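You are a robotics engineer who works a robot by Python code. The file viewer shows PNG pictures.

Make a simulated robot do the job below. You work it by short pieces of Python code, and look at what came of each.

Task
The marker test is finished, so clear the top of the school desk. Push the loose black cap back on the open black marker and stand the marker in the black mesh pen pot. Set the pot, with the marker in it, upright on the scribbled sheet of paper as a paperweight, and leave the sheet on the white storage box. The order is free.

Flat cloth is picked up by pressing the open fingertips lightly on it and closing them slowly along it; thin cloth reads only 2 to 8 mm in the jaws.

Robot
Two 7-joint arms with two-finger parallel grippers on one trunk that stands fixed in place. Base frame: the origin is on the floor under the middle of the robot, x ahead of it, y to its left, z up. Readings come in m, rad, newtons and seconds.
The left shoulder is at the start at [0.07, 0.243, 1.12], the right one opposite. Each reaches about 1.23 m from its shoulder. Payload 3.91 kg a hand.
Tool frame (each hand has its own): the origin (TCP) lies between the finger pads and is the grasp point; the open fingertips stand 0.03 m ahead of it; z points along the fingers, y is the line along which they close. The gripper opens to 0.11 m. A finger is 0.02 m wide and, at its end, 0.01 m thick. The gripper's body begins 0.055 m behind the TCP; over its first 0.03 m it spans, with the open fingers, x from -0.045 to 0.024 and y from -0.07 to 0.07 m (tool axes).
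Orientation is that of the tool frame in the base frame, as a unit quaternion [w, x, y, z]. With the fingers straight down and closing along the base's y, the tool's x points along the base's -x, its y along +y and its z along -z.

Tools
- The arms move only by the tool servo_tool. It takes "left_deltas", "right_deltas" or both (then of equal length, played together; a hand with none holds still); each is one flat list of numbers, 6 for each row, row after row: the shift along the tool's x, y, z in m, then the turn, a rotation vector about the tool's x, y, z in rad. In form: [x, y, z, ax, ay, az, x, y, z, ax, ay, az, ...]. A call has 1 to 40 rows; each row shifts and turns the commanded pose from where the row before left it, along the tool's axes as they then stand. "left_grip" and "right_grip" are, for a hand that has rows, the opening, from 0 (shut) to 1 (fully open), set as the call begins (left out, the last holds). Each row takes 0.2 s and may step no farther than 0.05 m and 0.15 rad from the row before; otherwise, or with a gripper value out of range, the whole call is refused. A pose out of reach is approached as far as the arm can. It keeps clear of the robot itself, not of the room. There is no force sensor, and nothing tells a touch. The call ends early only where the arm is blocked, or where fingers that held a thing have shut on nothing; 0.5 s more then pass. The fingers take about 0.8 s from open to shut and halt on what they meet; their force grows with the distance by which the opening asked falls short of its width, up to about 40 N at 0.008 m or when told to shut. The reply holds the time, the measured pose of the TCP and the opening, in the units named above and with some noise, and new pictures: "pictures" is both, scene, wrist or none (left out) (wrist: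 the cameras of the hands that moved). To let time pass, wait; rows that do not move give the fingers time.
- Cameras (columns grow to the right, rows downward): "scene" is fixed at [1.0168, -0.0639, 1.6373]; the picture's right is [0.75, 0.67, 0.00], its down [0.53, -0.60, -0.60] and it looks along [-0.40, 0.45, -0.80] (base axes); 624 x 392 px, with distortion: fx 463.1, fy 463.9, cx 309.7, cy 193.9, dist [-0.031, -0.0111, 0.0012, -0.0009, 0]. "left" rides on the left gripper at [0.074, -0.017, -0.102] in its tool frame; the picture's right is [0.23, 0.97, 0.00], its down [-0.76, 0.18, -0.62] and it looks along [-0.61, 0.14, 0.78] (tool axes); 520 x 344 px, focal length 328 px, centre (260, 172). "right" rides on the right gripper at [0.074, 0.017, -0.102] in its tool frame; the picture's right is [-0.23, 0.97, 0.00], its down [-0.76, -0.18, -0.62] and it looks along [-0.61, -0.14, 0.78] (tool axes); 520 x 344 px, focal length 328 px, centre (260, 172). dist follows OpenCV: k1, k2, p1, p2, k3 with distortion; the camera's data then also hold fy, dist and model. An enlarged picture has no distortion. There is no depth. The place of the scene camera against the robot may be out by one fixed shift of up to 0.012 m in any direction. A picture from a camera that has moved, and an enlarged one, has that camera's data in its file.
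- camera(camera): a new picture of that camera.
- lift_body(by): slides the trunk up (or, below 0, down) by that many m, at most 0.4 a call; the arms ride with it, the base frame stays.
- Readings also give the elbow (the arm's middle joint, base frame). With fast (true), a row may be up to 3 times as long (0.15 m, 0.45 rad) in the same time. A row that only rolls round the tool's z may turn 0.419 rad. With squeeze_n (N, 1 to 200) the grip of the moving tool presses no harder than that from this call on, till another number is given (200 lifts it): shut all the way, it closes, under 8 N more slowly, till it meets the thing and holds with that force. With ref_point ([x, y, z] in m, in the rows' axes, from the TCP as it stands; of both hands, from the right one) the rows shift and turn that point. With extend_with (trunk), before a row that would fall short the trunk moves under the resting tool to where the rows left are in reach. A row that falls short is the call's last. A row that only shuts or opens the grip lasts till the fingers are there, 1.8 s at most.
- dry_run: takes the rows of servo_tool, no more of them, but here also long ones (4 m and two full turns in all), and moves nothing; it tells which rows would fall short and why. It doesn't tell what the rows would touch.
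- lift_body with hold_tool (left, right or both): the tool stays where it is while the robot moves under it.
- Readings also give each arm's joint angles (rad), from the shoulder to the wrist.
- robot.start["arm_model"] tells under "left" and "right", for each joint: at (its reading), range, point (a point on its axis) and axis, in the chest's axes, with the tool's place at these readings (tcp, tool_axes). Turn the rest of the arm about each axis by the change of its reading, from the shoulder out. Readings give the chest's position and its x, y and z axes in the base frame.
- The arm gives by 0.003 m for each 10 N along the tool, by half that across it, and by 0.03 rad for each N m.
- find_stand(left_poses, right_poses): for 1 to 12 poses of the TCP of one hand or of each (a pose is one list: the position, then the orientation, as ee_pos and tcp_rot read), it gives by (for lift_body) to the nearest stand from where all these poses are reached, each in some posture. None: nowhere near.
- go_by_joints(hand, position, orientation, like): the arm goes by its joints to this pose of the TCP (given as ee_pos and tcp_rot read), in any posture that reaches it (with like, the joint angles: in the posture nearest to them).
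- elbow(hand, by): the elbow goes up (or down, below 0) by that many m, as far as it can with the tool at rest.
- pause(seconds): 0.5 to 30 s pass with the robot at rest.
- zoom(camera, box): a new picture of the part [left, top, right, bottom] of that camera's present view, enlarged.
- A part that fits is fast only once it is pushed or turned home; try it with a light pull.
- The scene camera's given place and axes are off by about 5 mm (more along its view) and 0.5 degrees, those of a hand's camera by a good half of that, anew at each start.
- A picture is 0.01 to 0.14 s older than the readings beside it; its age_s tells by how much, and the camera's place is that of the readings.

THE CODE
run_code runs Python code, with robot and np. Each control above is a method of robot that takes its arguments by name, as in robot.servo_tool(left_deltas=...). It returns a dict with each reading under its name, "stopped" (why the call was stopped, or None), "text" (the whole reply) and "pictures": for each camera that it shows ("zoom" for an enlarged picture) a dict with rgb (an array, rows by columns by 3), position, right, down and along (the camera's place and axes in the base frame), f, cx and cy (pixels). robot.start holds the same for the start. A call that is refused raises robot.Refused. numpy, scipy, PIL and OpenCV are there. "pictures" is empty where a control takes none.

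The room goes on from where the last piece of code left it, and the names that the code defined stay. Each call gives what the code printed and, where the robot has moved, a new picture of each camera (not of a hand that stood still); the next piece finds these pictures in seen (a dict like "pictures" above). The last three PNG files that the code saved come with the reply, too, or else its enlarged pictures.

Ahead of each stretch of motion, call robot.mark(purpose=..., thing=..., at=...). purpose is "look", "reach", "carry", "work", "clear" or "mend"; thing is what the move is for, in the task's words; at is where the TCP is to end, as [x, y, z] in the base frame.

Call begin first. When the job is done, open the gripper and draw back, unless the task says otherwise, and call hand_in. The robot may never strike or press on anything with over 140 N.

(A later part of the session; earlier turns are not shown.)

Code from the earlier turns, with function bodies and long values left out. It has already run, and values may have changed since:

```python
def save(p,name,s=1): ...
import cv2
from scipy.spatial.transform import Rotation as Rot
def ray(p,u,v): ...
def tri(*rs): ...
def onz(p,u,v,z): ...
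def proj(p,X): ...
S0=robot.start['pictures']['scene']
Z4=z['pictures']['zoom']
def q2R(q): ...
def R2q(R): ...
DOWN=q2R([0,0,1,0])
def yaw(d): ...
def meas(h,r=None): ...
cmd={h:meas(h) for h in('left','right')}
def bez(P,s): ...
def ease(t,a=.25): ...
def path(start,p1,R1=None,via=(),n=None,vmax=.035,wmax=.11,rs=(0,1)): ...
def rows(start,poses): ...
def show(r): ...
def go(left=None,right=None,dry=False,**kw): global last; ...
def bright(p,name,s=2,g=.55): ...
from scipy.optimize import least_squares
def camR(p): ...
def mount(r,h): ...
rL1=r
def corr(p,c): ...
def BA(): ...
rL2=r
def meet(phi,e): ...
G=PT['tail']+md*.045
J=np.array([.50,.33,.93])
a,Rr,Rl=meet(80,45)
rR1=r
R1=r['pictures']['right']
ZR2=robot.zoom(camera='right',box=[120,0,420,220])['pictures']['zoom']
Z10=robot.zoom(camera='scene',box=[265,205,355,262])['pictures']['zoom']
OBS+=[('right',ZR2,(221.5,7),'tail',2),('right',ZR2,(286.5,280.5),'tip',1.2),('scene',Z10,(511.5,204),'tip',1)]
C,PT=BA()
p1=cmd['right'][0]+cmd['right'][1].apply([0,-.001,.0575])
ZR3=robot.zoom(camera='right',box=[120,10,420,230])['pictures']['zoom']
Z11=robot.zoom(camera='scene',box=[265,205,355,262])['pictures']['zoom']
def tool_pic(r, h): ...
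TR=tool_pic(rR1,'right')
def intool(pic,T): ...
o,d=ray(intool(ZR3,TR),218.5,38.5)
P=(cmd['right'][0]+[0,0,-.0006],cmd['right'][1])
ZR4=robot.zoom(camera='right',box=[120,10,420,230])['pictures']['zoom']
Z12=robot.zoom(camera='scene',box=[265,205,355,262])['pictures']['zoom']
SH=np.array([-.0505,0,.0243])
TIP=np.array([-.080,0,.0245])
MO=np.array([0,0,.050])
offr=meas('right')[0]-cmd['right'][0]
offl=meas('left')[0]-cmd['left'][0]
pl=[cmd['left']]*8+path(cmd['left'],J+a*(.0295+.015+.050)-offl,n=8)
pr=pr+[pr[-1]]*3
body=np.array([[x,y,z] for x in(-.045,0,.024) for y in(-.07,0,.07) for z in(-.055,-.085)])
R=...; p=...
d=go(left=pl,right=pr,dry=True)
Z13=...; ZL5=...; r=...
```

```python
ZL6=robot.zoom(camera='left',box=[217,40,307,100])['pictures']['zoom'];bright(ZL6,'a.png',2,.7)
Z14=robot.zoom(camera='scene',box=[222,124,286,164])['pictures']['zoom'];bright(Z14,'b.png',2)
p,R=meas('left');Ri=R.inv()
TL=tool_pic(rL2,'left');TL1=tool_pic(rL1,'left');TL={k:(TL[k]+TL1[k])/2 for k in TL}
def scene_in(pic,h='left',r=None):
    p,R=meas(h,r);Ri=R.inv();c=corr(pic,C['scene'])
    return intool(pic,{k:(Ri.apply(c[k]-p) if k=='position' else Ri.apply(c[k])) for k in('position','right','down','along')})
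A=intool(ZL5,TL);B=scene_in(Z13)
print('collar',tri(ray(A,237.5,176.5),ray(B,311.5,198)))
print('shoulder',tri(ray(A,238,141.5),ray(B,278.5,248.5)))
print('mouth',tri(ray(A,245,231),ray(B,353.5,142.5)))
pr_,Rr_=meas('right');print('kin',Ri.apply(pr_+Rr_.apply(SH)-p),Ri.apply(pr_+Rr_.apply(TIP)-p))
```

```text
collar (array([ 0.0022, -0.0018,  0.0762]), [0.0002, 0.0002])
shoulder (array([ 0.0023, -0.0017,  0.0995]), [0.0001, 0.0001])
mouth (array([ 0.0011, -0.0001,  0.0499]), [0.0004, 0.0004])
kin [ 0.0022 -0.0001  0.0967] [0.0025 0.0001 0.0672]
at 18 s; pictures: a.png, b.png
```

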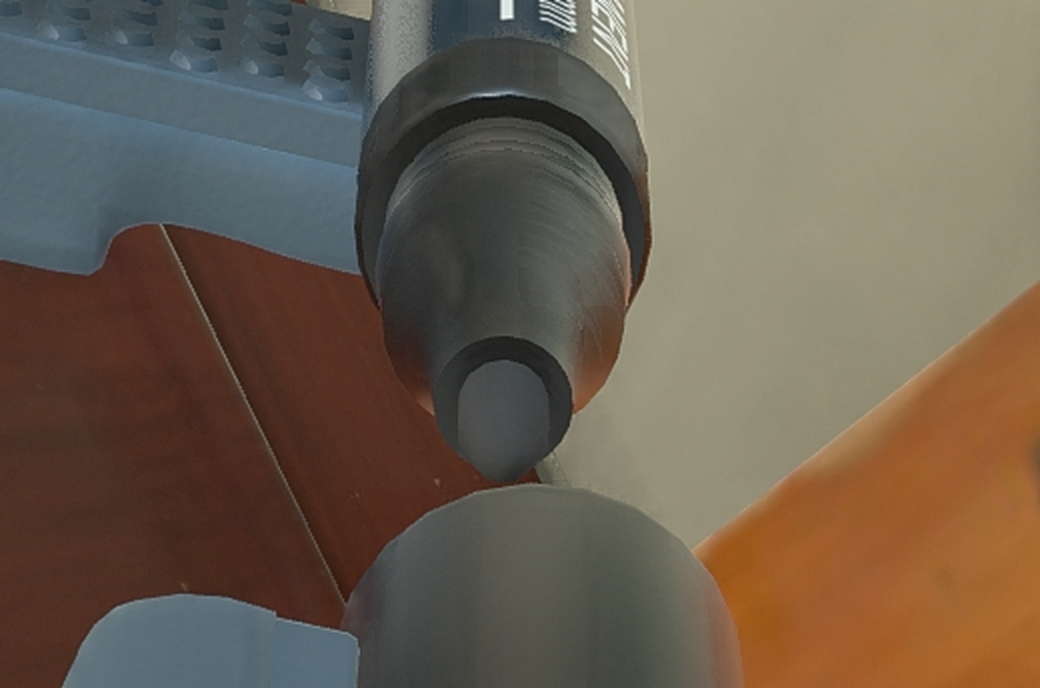

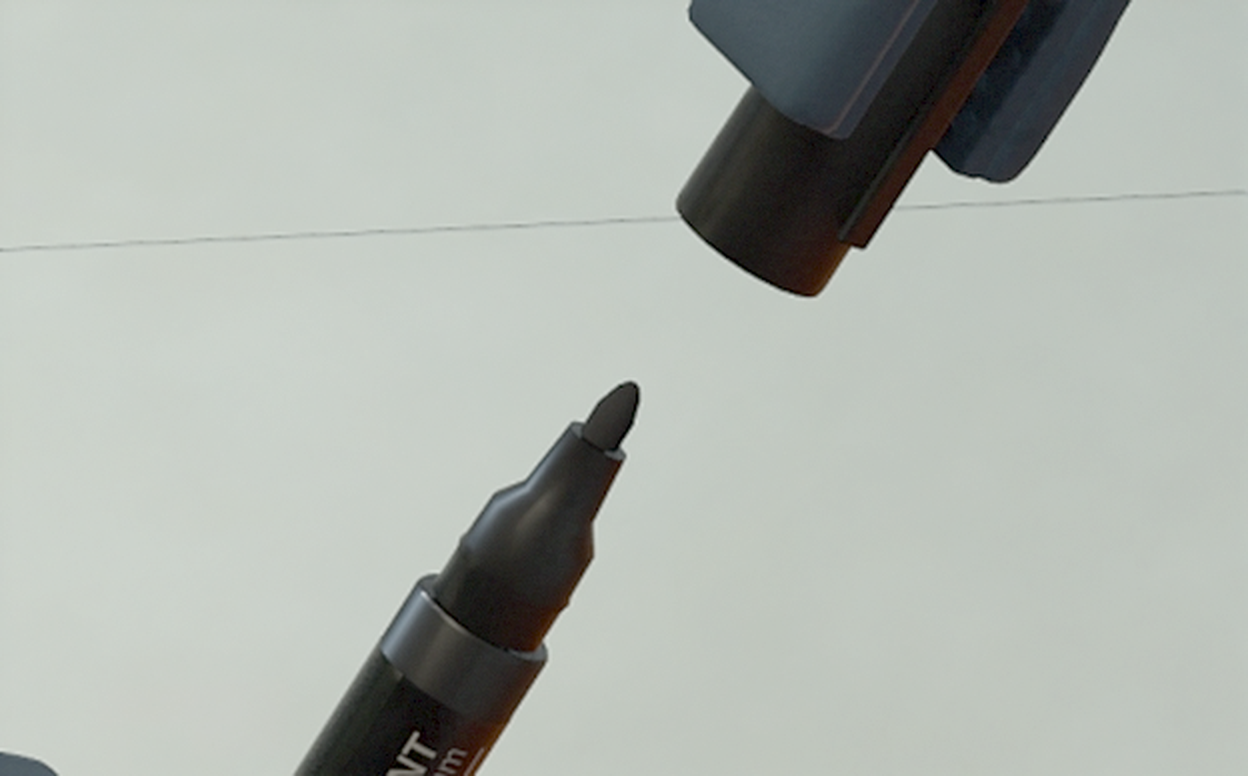

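```python
A=intool(ZL6,TL);B=scene_in(Z14)
co=tri(ray(A,252,201),ray(B,300,220));sh=tri(ray(A,252,116),ray(B,241.5,309));mo=tri(ray(A,270,333.5),ray(B,374,123.5));print(co,sh,mo)
dl=(co[0]+sh[0])/2-mo[0];gap=sh[0][2]-mo[0][2];print(dl,gap)
P0,Rc=cmd['left']
p1=P0+Rc.apply([dl[0],dl[1],gap-.017])
robot.mark(purpose='work',thing='black cap onto the marker',at=list(P0+Rc.apply([dl[0],dl[1],gap])))
r=go(left=path(cmd['left'],p1,via=[P0+Rc.apply([dl[0],dl[1],.008])],n=6),pictures='both');rM2=r
ZL7=robot.zoom(camera='left',box=[217,50,307,110])['pictures']['zoom'];bright(ZL7,'a.png',2,.7)
Z15=robot.zoom(camera='scene',box=[222,124,286,164])['pictures']['zoom'];bright(Z15,'b.png',2)
```

```text
(array([ 0.0021, -0.0018,  0.0763]), [0.0003, 0.0003]) (array([ 0.0022, -0.0018,  0.0998]), [0.0003, 0.0003]) (array([0.001 , 0.    , 0.0501]), [0.0004, 0.0004])
[ 0.0011 -0.0018  0.038 ] 0.04971194070099794
t 19.5 stopped None
left [0.509  0.3731 0.9744] err [-0.0003 -0.0003  0.0012] rot err [-0.0013  0.005  -0.0073] grip 0.0166 q [0.843, 1.56, -0.848, 2.236, 2.281, -1.23, 0.363] elb [0.1135, 0.7799, 1.1135]
right [0.4904 0.2779 0.9111] err [-0.0024 -0.0002  0.0032] rot err [-0.0033  0.0027  0.0024] grip 0.0144 q [1.351, 0.248, -1.532, 2.171, -2.182, 1.005, -2.527] elb [0.5927, -0.3398, 1.003]
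at 19 s; pictures: scene, left, a.png, b.png
```

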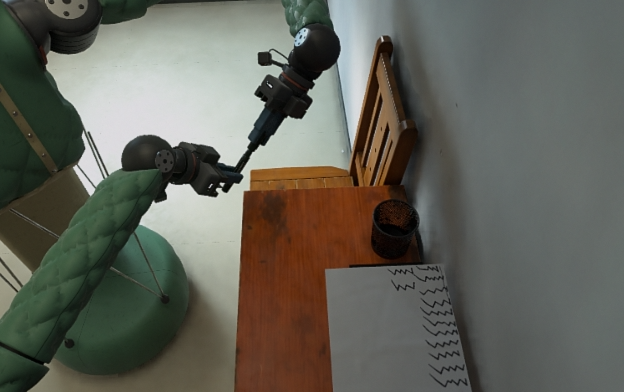

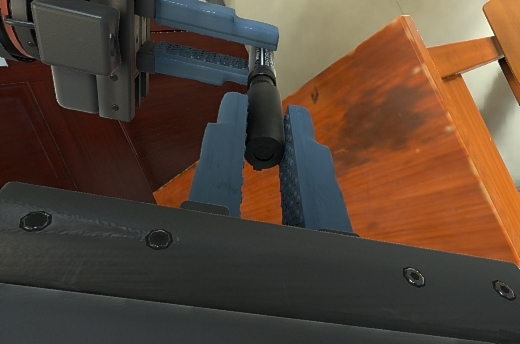

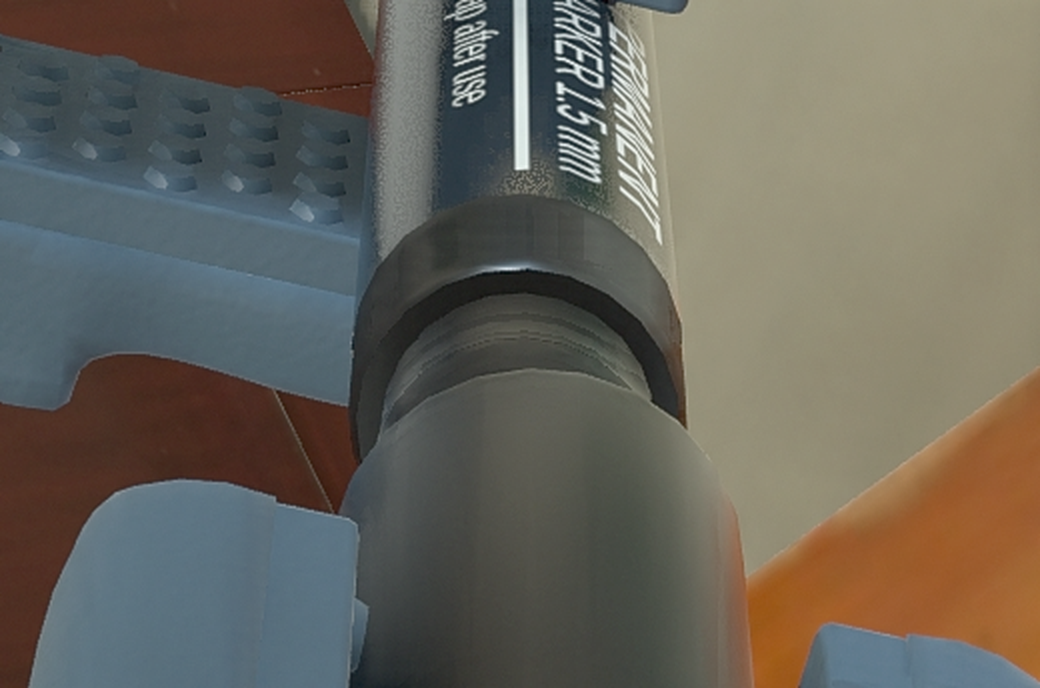

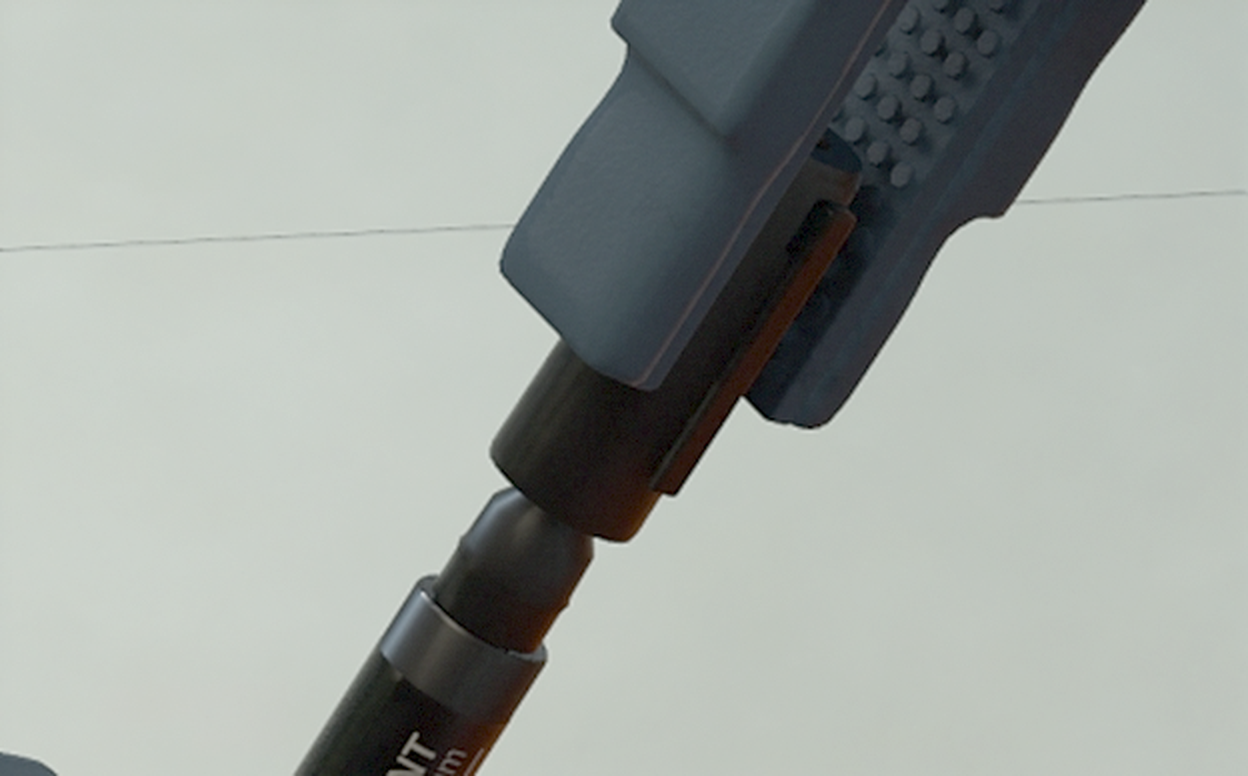

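```python
A=intool(ZL7,TL);B=scene_in(Z15)
sh=tri(ray(A,259,212.5),ray(B,241.5,309));mo=tri(ray(A,270,275.5),ray(B,280.5,247.5));print(sh,mo)
dl=sh[0]-mo[0];print(dl)
P0,Rc=cmd['left'];HOME=P0+Rc.apply(dl)
p1=P0+Rc.apply(dl+[0,0,.007])
robot.mark(purpose='work',thing='black cap, pressed home on the marker',at=list(p1))
r=go(left=path(cmd['left'],p1,via=[P0+Rc.apply([dl[0],dl[1],.006])],n=7),pictures='both');rM3=r
ZL8=robot.zoom(camera='left',box=[187,50,337,180])['pictures']['zoom'];bright(ZL8,'a.png',2,.7)
Z16=robot.zoom(camera='scene',box=[222,124,286,164])['pictures']['zoom'];bright(Z16,'b.png',2)
for h in('left','right'):print(h,Rc.inv().apply(meas(h)[0]-meas(h,rM2)[0]))
```

```text
(array([ 0.0005, -0.0011,  0.0654]), [0.001, 0.001]) (array([ 0.0015, -0.0003,  0.0498]), [0.0008, 0.0008])
[-0.0011 -0.0008  0.0156]
t 21.3 stopped None
left [0.5072 0.36   0.9617] err [-0.0003  0.0031  0.004 ] rot err [-0.0014  0.0039 -0.0047] grip 0.0166 q [0.829, 1.541, -0.857, 2.253, 2.251, -1.201, 0.382] elb [0.1178, 0.7814, 1.1085]
right [0.4908 0.2758 0.909 ] err [-0.002  -0.0023  0.0011] rot err [-0.0075  0.006  -0.001 ] grip 0.0144 q [1.349, 0.251, -1.534, 2.173, -2.182, 1.007, -2.525] elb [0.5908, -0.3409, 1.0041]
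left [-0.0005 -0.0004  0.0183]
right [-0.0008  0.0001  0.0029]
at 21 s; pictures: scene, left, a.png, b.png
```

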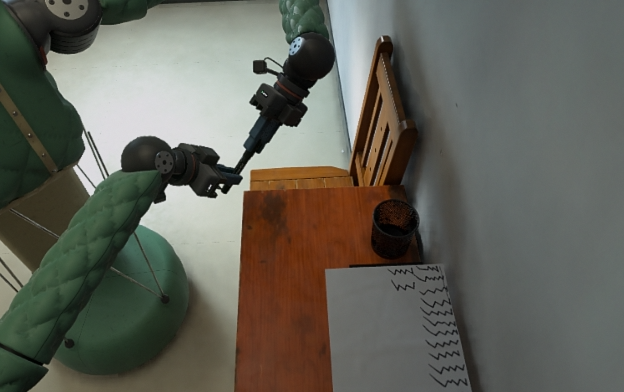

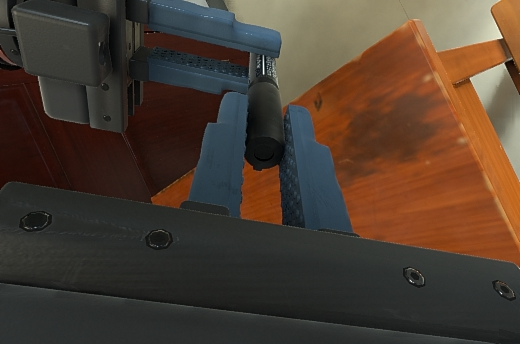

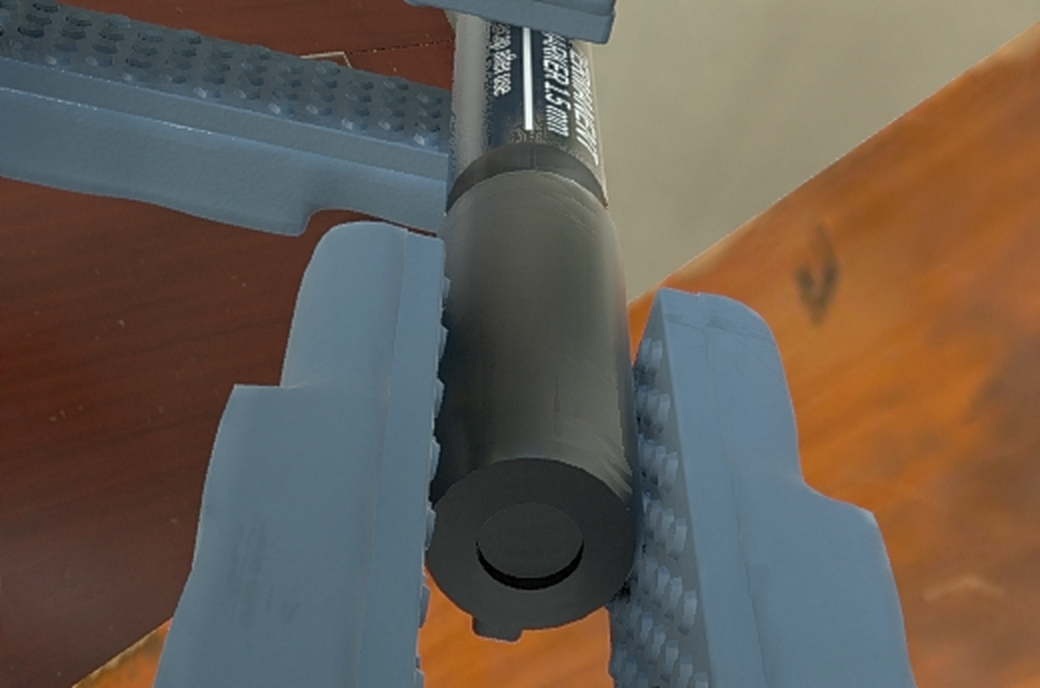

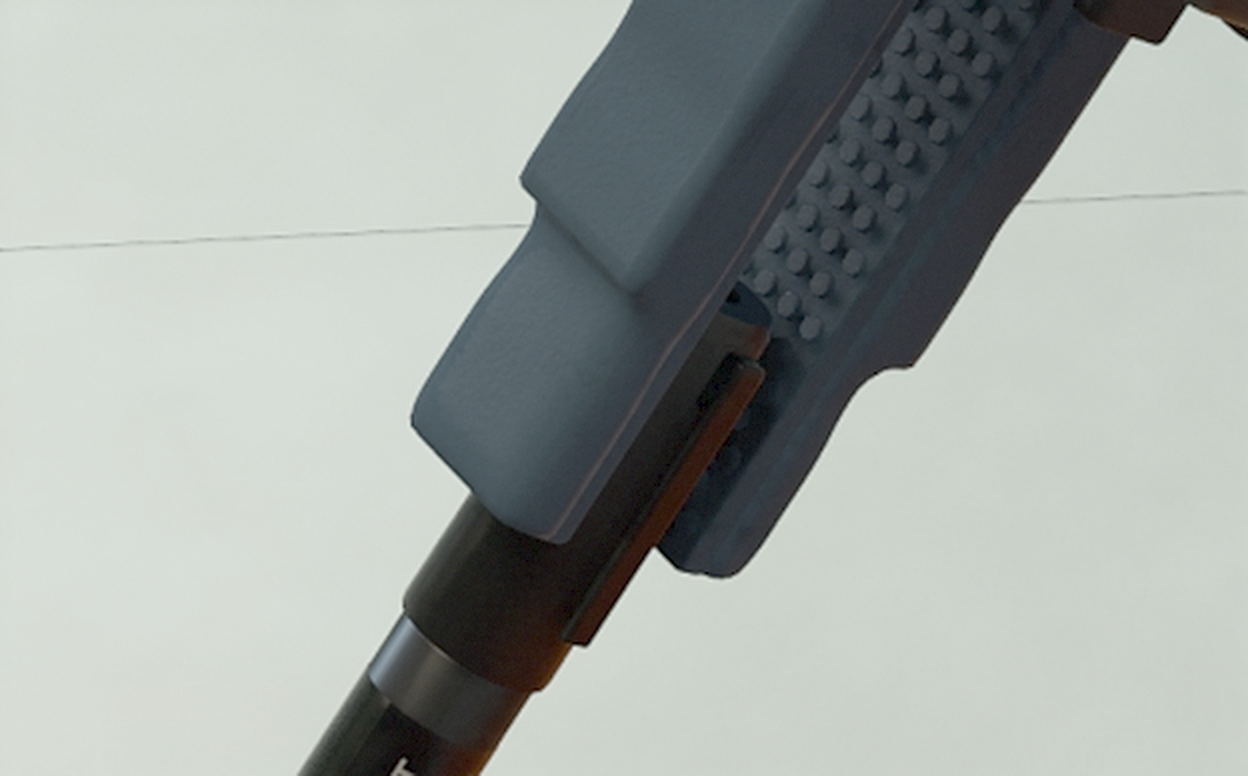

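```python
robot.mark(purpose='work',thing='black cap, pressed home and tried with a light pull',at=list(HOME))
ps=[(HOME+Rc.apply([0,0,z]),Rc) for z in(.009,.0105,.0105,.007,.003,0,-.0025)]
r=go(left=ps,pictures='both');rM4=r
ZL9=robot.zoom(camera='left',box=[187,50,337,180])['pictures']['zoom'];bright(ZL9,'a.png',2,.7)
Z17=robot.zoom(camera='scene',box=[222,124,286,164])['pictures']['zoom'];bright(Z17,'b.png',2)
for h in('left','right'):print(h,Rc.inv().apply(meas(h)[0]-meas(h,rM2)[0]))
```

```text
t 22.9 stopped None
left [0.5082 0.3627 0.9652] err [-0.0004 -0.0008  0.0008] rot err [ 0.0005  0.0037 -0.0048] grip 0.0166 q [0.831, 1.545, -0.85, 2.25, 2.257, -1.21, 0.38] elb [0.1179, 0.782, 1.1078]
right [0.4916 0.2786 0.9119] err [-0.0012  0.0005  0.004 ] rot err [-0.0018  0.0049  0.0003] grip 0.0144 q [1.351, 0.246, -1.531, 2.169, -2.183, 1.007, -2.524] elb [0.5907, -0.3384, 1.0018]
left [-0.001  -0.0008  0.0138]
right [-0.0011  0.0001 -0.0012]
at 23 s; pictures: scene, right, left, a.png, b.png
```

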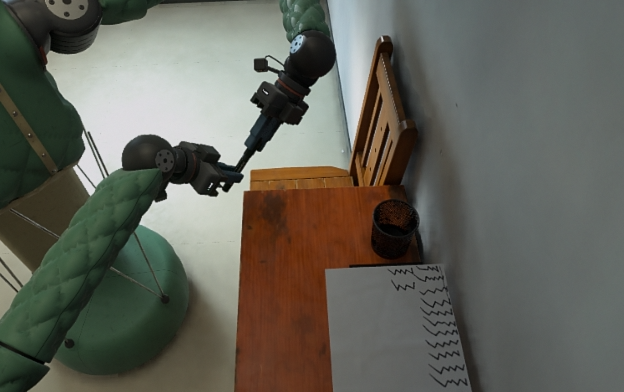

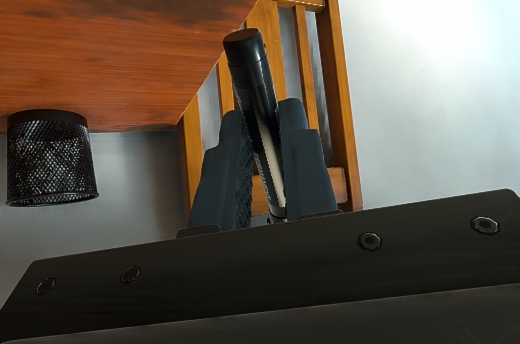

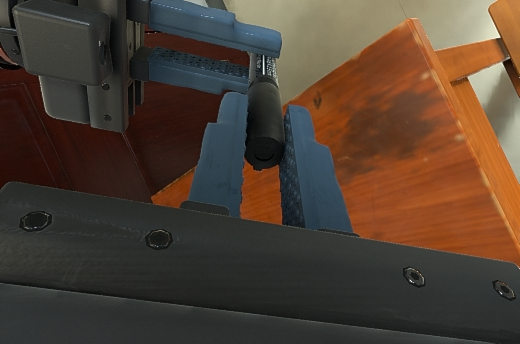

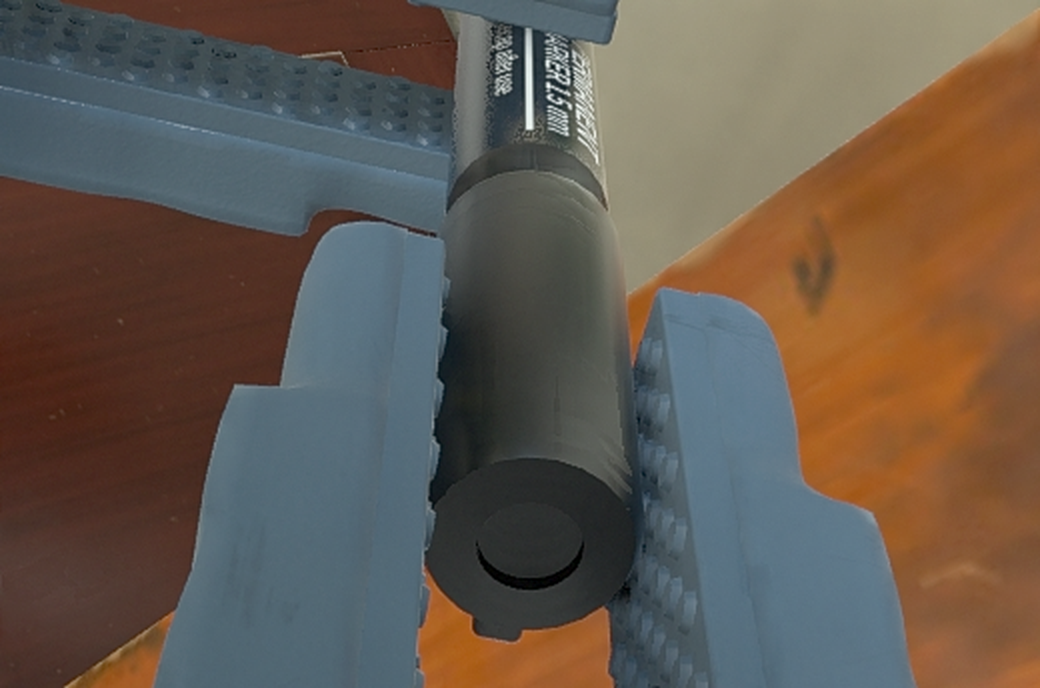

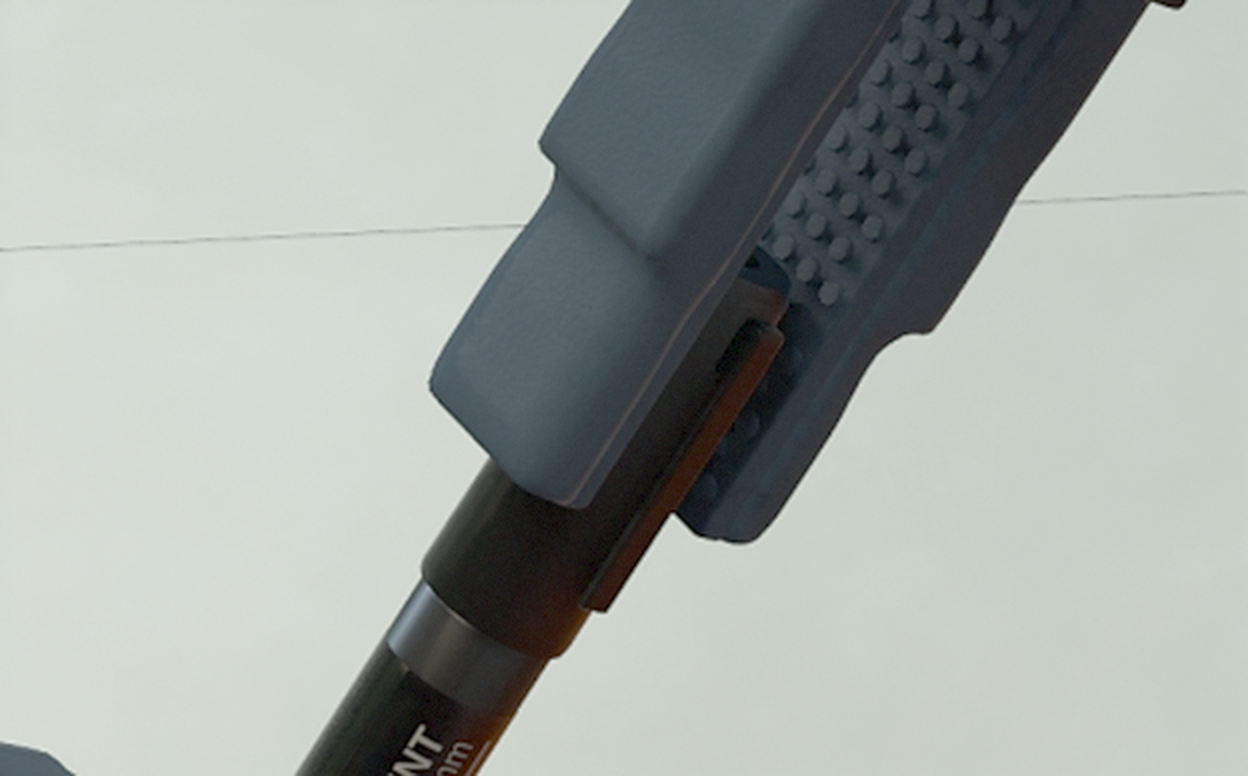

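```python
ZR5=robot.zoom(camera='right',box=[0,90,200,222])['pictures']['zoom'];bright(ZR5,'a.png',2,.7)
nw=np.array([.70,.714,0]);nw/=np.linalg.norm(nw)
def lean(phi,t): return Rot.from_euler('z',phi,degrees=True)*Rot.from_euler('y',-t,degrees=True)*DOWN
POT=PT['pot'].copy();TAIL=np.array([.001,0,.1435])
RP=lean(45.5,25)
tail1=POT-nw*.018+[0,0,.03]
offl=np.array([-.001,-.0005,.002])
L_pre=tail1-RP.apply(TAIL)-offl;print(L_pre)
Rrest=(np.array([.52,.04,1.03]),lean(35,45))
pr=path(cmd['right'],*Rrest,via=[cmd['right'][0]+Rr.apply([0,0,-.13])],n=12,rs=(.2,1))
pl=[cmd['left']]*3+path(cmd['left'],L_pre,RP,via=[cmd['left'][0]+[.05,0,.08],L_pre+[-.04,-.02,.04]],n=15,rs=(0,.9))
pr=pr+[pr[-1]]*6
for q,Q in pl: print(q+Q.apply(TAIL),end=' ')
print(np.linalg.norm(np.array(rows(cmd['left'],pl)).reshape(-1,2,3),axis=2).max(0),np.linalg.norm(np.array(rows(cmd['right'],pr)).reshape(-1,2,3),axis=2).max(0))
SHEET=np.array([.958,.210,.905])
ex=[(POT+[0,0,.04],RP),(POT,lean(45.5,10)),(POT+[0,0,.17],lean(45.5,10)),(SHEET+[0,0,.13],lean(45.5,10)),(SHEET+[0,0,.09],lean(45.5,10)),(SHEET+[0,0,.2],lean(45.5,10))]
d=go(left=pl+ex,right=pr+[pr[-1]]*6,dry=True)
cam={k:(Rrest[0]+Rrest[1].apply(TR[k]) if k=='position' else Rrest[1].apply(TR[k])) for k in TR};cam=intool(R1,cam)
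print(proj(cam,SHEET),proj(cam,POT),proj(cam,[.78,.243,.9]))
```

```text
[0.7479 0.3839 1.0319]
[0.49   0.2638 0.863 ] [0.49   0.2638 0.863 ] [0.49   0.2638 0.863 ] [0.4935 0.2647 0.8646] [0.5042 0.2679 0.8692] [0.5234 0.2738 0.8763] [0.5519 0.2836 0.8851] [0.5844 0.296  0.8932] [0.6176 0.3102 0.8999] [0.6504 0.326  0.9053] [0.6819 0.3432 0.9094] [0.711  0.3615 0.9121] [0.7368 0.3808 0.9134] [0.7583 0.4007 0.9132] [0.7737 0.4195 0.9116] [0.7834 0.4238 0.9067] [0.7883 0.4258 0.9028] [0.7898 0.4265 0.9015] [0.0273 0.1398] [0.0322 0.1091]
every row is in reach
[232.3463 139.635 ] [381.0316  92.4804] [296.6088 101.325 ]
at 23 s; pictures: scene, a.png
```

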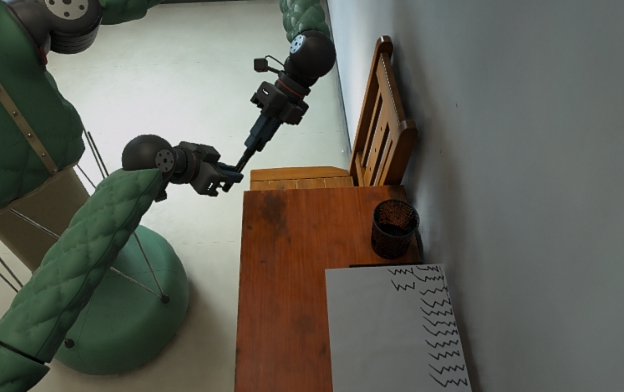

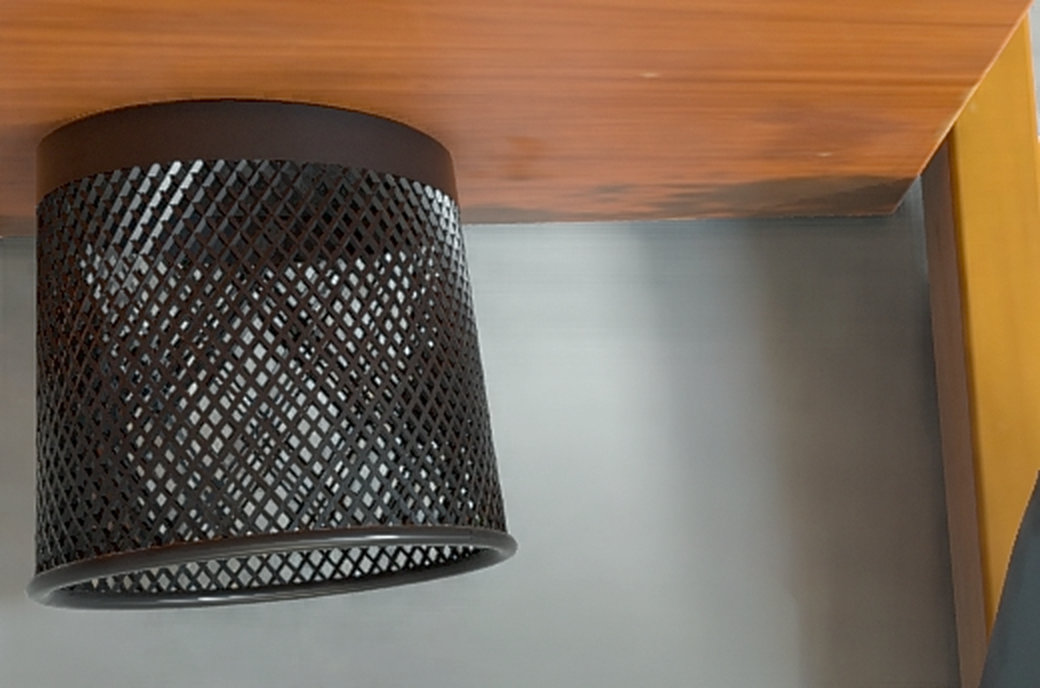

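```python
OBS+=[('right',ZR5,(136,284),'pot',3),('right',ZR5,(325,37.5),'dot',2.5)]
C,PT=BA()
assert np.linalg.norm(PT['pot']-POT)<.012
robot.mark(purpose='clear',thing='marker barrel (right hand lets go)',at=list(Rrest[0]))
r=go(right=[cmd['right']],right_grip=1)
assert r['right_grip_width']>.05 and r['left_grip_width']>.012
robot.mark(purpose='carry',thing='capped marker to the black mesh pen pot',at=list(L_pre))
r=go(left=pl,right=pr,pictures='both');rP1=r
ZL10=robot.zoom(camera='left',box=[110,0,410,200])['pictures']['zoom'];bright(ZL10,'a.png',2,.7)
Z18=robot.zoom(camera='scene',box=[310,150,486,260])['pictures']['zoom'];bright(Z18,'b.png',2)
R2=r['pictures']['right'];bright(R2,'c.png',2,.8)
```

```text
[-1.6  0.2  0.3 -0.1  0.3  0.6  0.2  0.2  0.3 -0.8 -0.6  0.2 -0.2 -1.
 -0.1  0.3  0.2 -0.4  0.5 -0.9 -0.5 -0.1  0.5  0.2 -1.1  0.4  0.1  0.4
  1.7 -0.3  1.8 -0.   0.3 -0.6 -1.  -1.5 -0.2 -0.3 -0.3 -0.1  0.8 -0.1
 -0.8 -0.2 -3.2  0.6 -2.9  0.8 -1.5  1.1 -0.9  0.1 -0.2  0.7  0.2 -0.2
  0.6  0.1  3.1 -0.5  1.8 -1.2  1.9 -0.6  0.6  0.7 -0.2  0.6  0.3  0.3
 -0.2 -0.1  0.3  0.8  0.4  0.2 -1.   0.3 -0.   0.7 -0.4 -0.  -0.8  0.4
 -1.8  1.  -0.5 -0.6  0.7  0.1  0.5]
{'scene': array([-0.0012, -0.0003,  0.0021,  0.0058,  0.003 ,  0.0014]), 'left': array([-0.0021,  0.0006, -0.    ,  0.0029, -0.0016, -0.0001]), 'right': array([-0.0015,  0.0007, -0.0053,  0.0039, -0.0021, -0.0022])} [0.0094 0.0011 0.0305]
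captop [0.6075 0.3391 0.8273] [0.0002 0.0002 0.001 ]
dot [0.7052 0.4576 0.7802] [0.0007 0.0007 0.0012]
knot [0.5461 0.2667 0.7799] [0.0009 0.001  0.002 ]
pot [0.8025 0.4368 0.8757] [0.0013 0.0013 0.0016]
tail [0.6312 0.2841 0.7884] [0.0004 0.0005 0.0012]
tip [0.7101 0.3785 0.7879] [0.0005 0.0004 0.001 ]
t 24.2 stopped None
left [0.5085 0.3631 0.9657] err [-0.0001 -0.0004  0.0013] rot err [ 0.0004  0.003  -0.0067] grip 0.0166 q [0.831, 1.545, -0.85, 2.248, 2.258, -1.211, 0.379] elb [0.1179, 0.782, 1.1078]
right [0.4908 0.2792 0.9119] err [-0.002   0.0011  0.004 ] rot err [-0.0013  0.0043  0.0015] grip 0.1101 q [1.349, 0.248, -1.531, 2.171, -2.183, 1.0, -2.529] elb [0.5894, -0.3401, 1.0061]
t 28.2 stopped None
left [0.7475 0.383  1.0327] err [-0.0004 -0.0009  0.0008] rot err [ 0.0001  0.0042 -0.0054] grip 0.0166 q [1.403, 1.045, -1.176, 2.007, 1.141, -1.873, 1.609] elb [0.3681, 0.6894, 1.0837]
right [0.5186 0.0395 1.0313] err [-0.0014 -0.0005  0.0013] rot err [-0.0005  0.0016  0.0048] grip 0.1101 q [1.473, 0.588, -1.335, 2.522, -2.234, 1.518, -1.873] elb [0.5394, -0.5119, 1.0828]
at 28 s; pictures: scene, right, left, a.png, b.png, c.png
```

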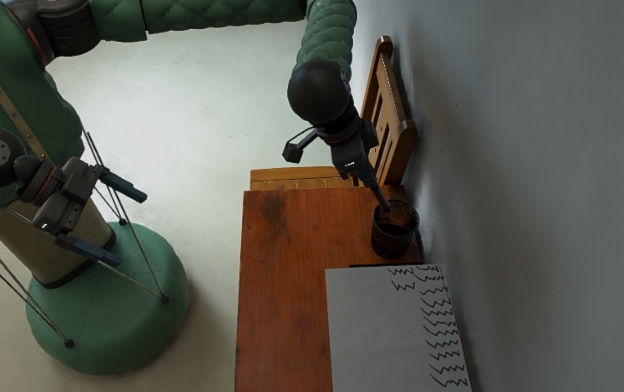

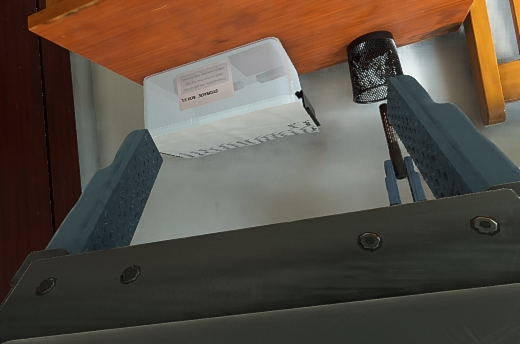

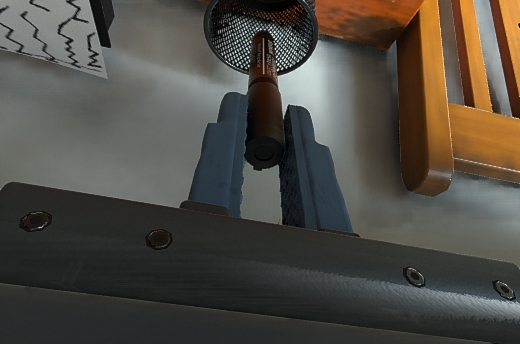

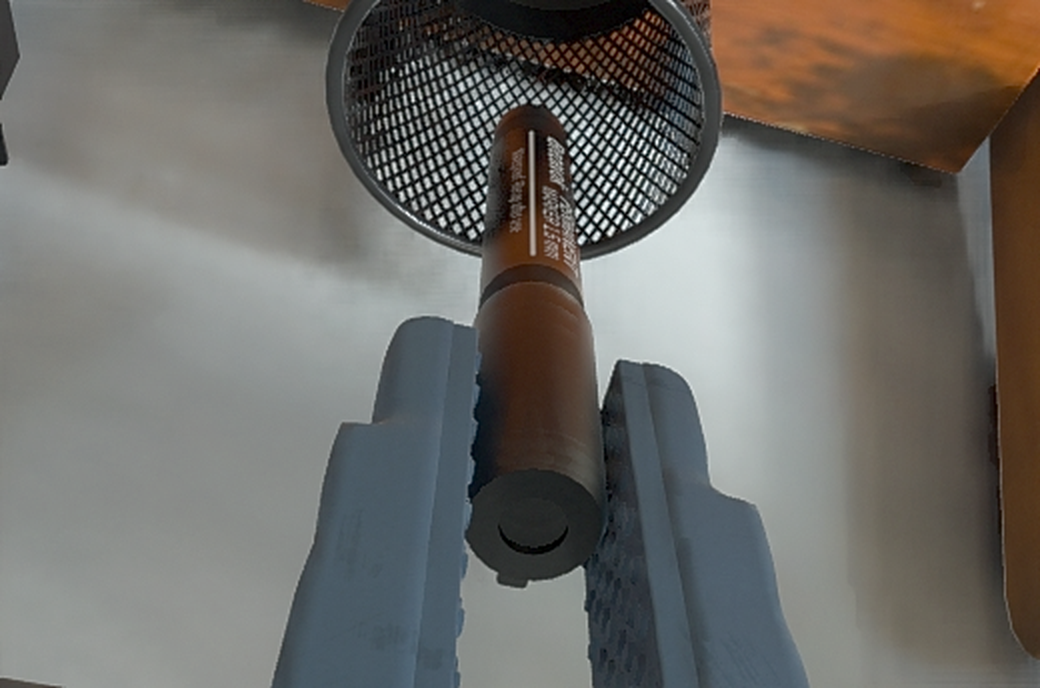

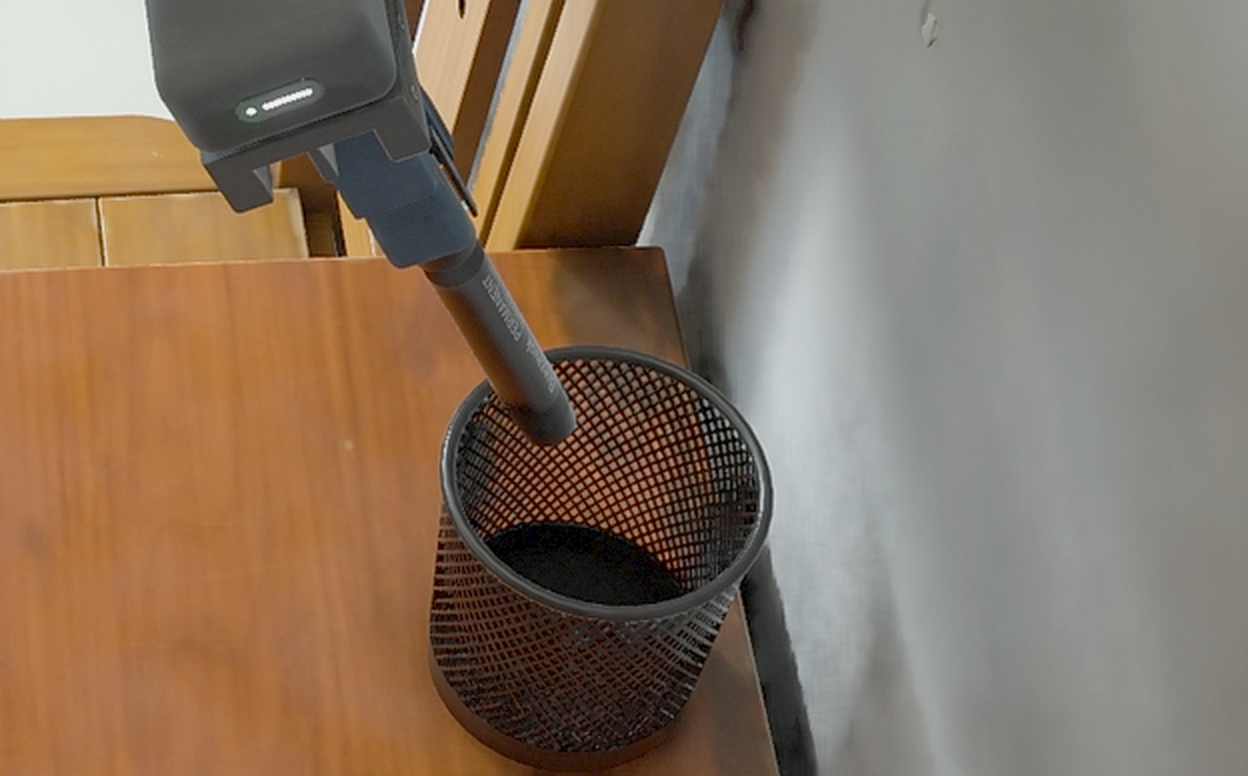

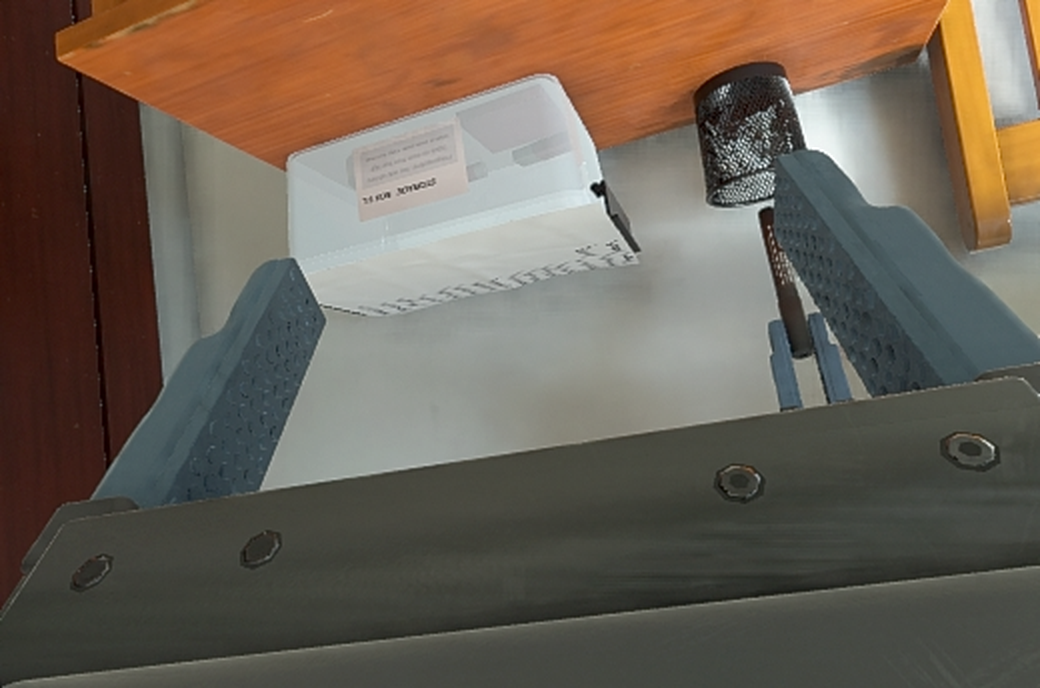

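```python
L3=rP1['pictures']['left']
pts=[(corr(Z18,C['scene']),np.array([(441,470),(600,346),(773,495),(610,618)])/2),
(corr(ZL10,C['left']),np.array([(325,90),(722,100),(380,207),(600,256),(343,12)])/2),
(corr(ZR5,C['right']),np.array([(26,592),(517,546),(270,603),(270,534)])/2)]
th=np.linspace(0,2*np.pi,1441)
def res(x):
    ring=np.c_[x[0]+x[3]*np.cos(th),x[1]+x[3]*np.sin(th),x[2]+0*th];o=[]
    for p,uv in pts:
        P2=np.array([proj(p,X) for X in ring[::6]]).astype('float32');s=((x[:3]-p['position'])@p['along'])/p['f']
        for u in uv:o.append(-cv2.pointPolygonTest(P2,tuple(map(float,u)),True)*s-.002)
    return np.array(o)
s=least_squares(res,[*PT['pot'],.045],diff_step=1e-3);print(s.x,s.fun);RIM=s.x[:3]
print('sheet far corner',tri(ray(corr(Z4,C['scene']),614/1.5,56/1.5),ray(corr(R2,C['right']),319.5,132),ray(corr(L3,C['left']),107.5,79)))
p,R=meas('left');print('tail kin',p+R.apply(TAIL),tri(ray(corr(Z18,C['scene']),553/2,426/2),ray(corr(ZL10,C['left']),530/2,137/2)))
ZR6=robot.zoom(camera='right',box=[130,30,335,165])['pictures']['zoom'];bright(ZR6,'c.png',2,1.2)
```

```text
[0.8017 0.437  0.8768 0.0446] [-0.0002  0.0004 -0.0001 -0.0015  0.0011 -0.001   0.0006 -0.0013  0.0018
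 -0.0014  0.0014 -0.0005  0.0002]
sheet far corner (array([0.9278, 0.3915, 0.9076]), [0.0006, 0.0017, 0.0012])
tail kin [0.7891 0.4254 0.9021] (array([0.7881, 0.4227, 0.9048]), [0.001, 0.001])
at 28 s; pictures: c.png
```

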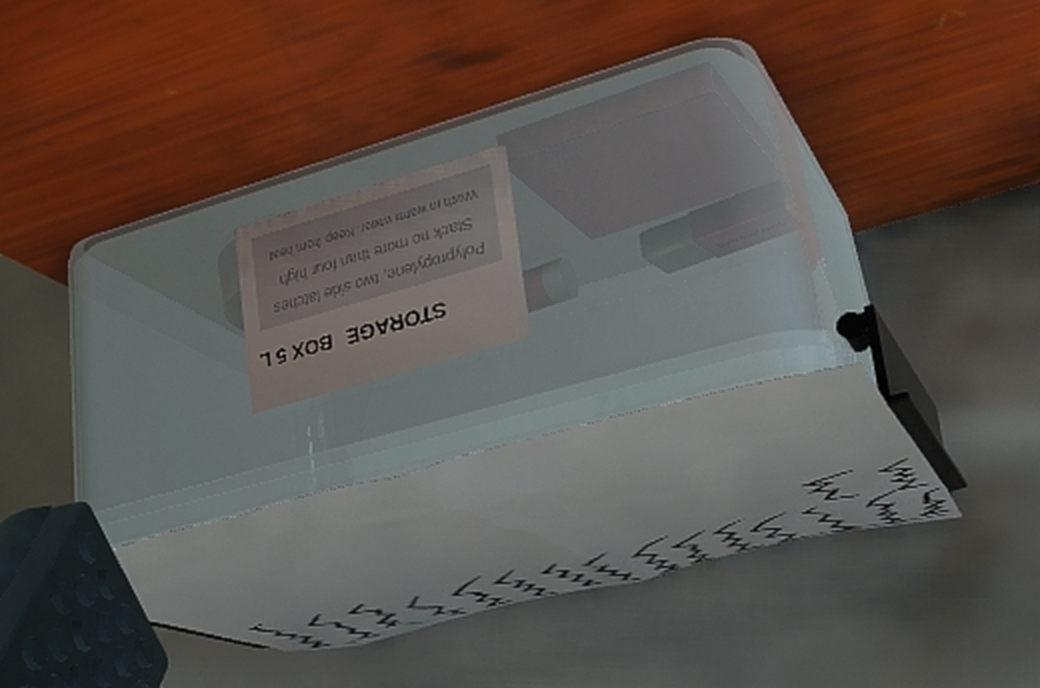

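```python
cS=lambda p:corr(p,C['scene']);cR=lambda p:corr(p,C['right']);cL=lambda p:corr(p,C['left'])
c1=tri(ray(cS(Z4),139/1.5,77/1.5),ray(cR(ZR6),862/2,365/2));c2=tri(ray(cS(Z4),614/1.5,56/1.5),ray(cR(ZR6),962/2,516/2));print(c1,c2)
print('scribble',tri(ray(cS(Z4),408/1.5,121/1.5),ray(cR(ZR6),852/2,471/2)),tri(ray(cS(Z4),565/1.5,502/1.5),ray(cR(ZR6),481/2,578/2)))
p,R=meas('left');tail_now=(p+R.apply(TAIL)+np.array([.7881,.4227,.9048]))/2
tail2=np.array([*(RIM+nw*.022)[:2],.787])
p1=cmd['left'][0]+tail2-tail_now
robot.mark(purpose='carry',thing='capped marker into the black mesh pen pot',at=list(p1))
r=go(left=path(cmd['left'],p1,n=9),pictures='both');rP2=r
ZL11=robot.zoom(camera='left',box=[110,0,410,200])['pictures']['zoom'];bright(ZL11,'a.png',2,.6)
Z19=robot.zoom(camera='scene',box=[330,180,458,260])['pictures']['zoom'];bright(Z19,'b.png',2)
ZR7=robot.zoom(camera='right',box=[290,20,470,140])['pictures']['zoom'];bright(ZR7,'c.png',2,.7)
```

```text
(array([0.7769, 0.2481, 0.9031]), [0.0013, 0.0013]) (array([0.9277, 0.3931, 0.9058]), [0.0009, 0.0009])
scribble (array([0.8775, 0.3091, 0.9022]), [0.001, 0.001]) (array([1.0153, 0.2189, 0.8999]), [0.0009, 0.0009])
t 30.5 stopped None
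left [0.7754 0.4119 0.9171] err [-0.0011 -0.0006  0.0016] rot err [-0.0025  0.0052 -0.0057] grip 0.0166 q [1.279, 1.07, -1.248, 1.943, 1.021, -1.695, 1.581] elb [0.3544, 0.7001, 1.0479]
right [0.5185 0.0395 1.0315] err [-0.0015 -0.0005  0.0015] rot err [-0.0012  0.0014  0.0066] grip 0.1101 q [1.475, 0.588, -1.332, 2.522, -2.229, 1.518, -1.873] elb [0.5394, -0.5119, 1.0828]
at 30 s; pictures: scene, left, a.png, b.png, c.png
```

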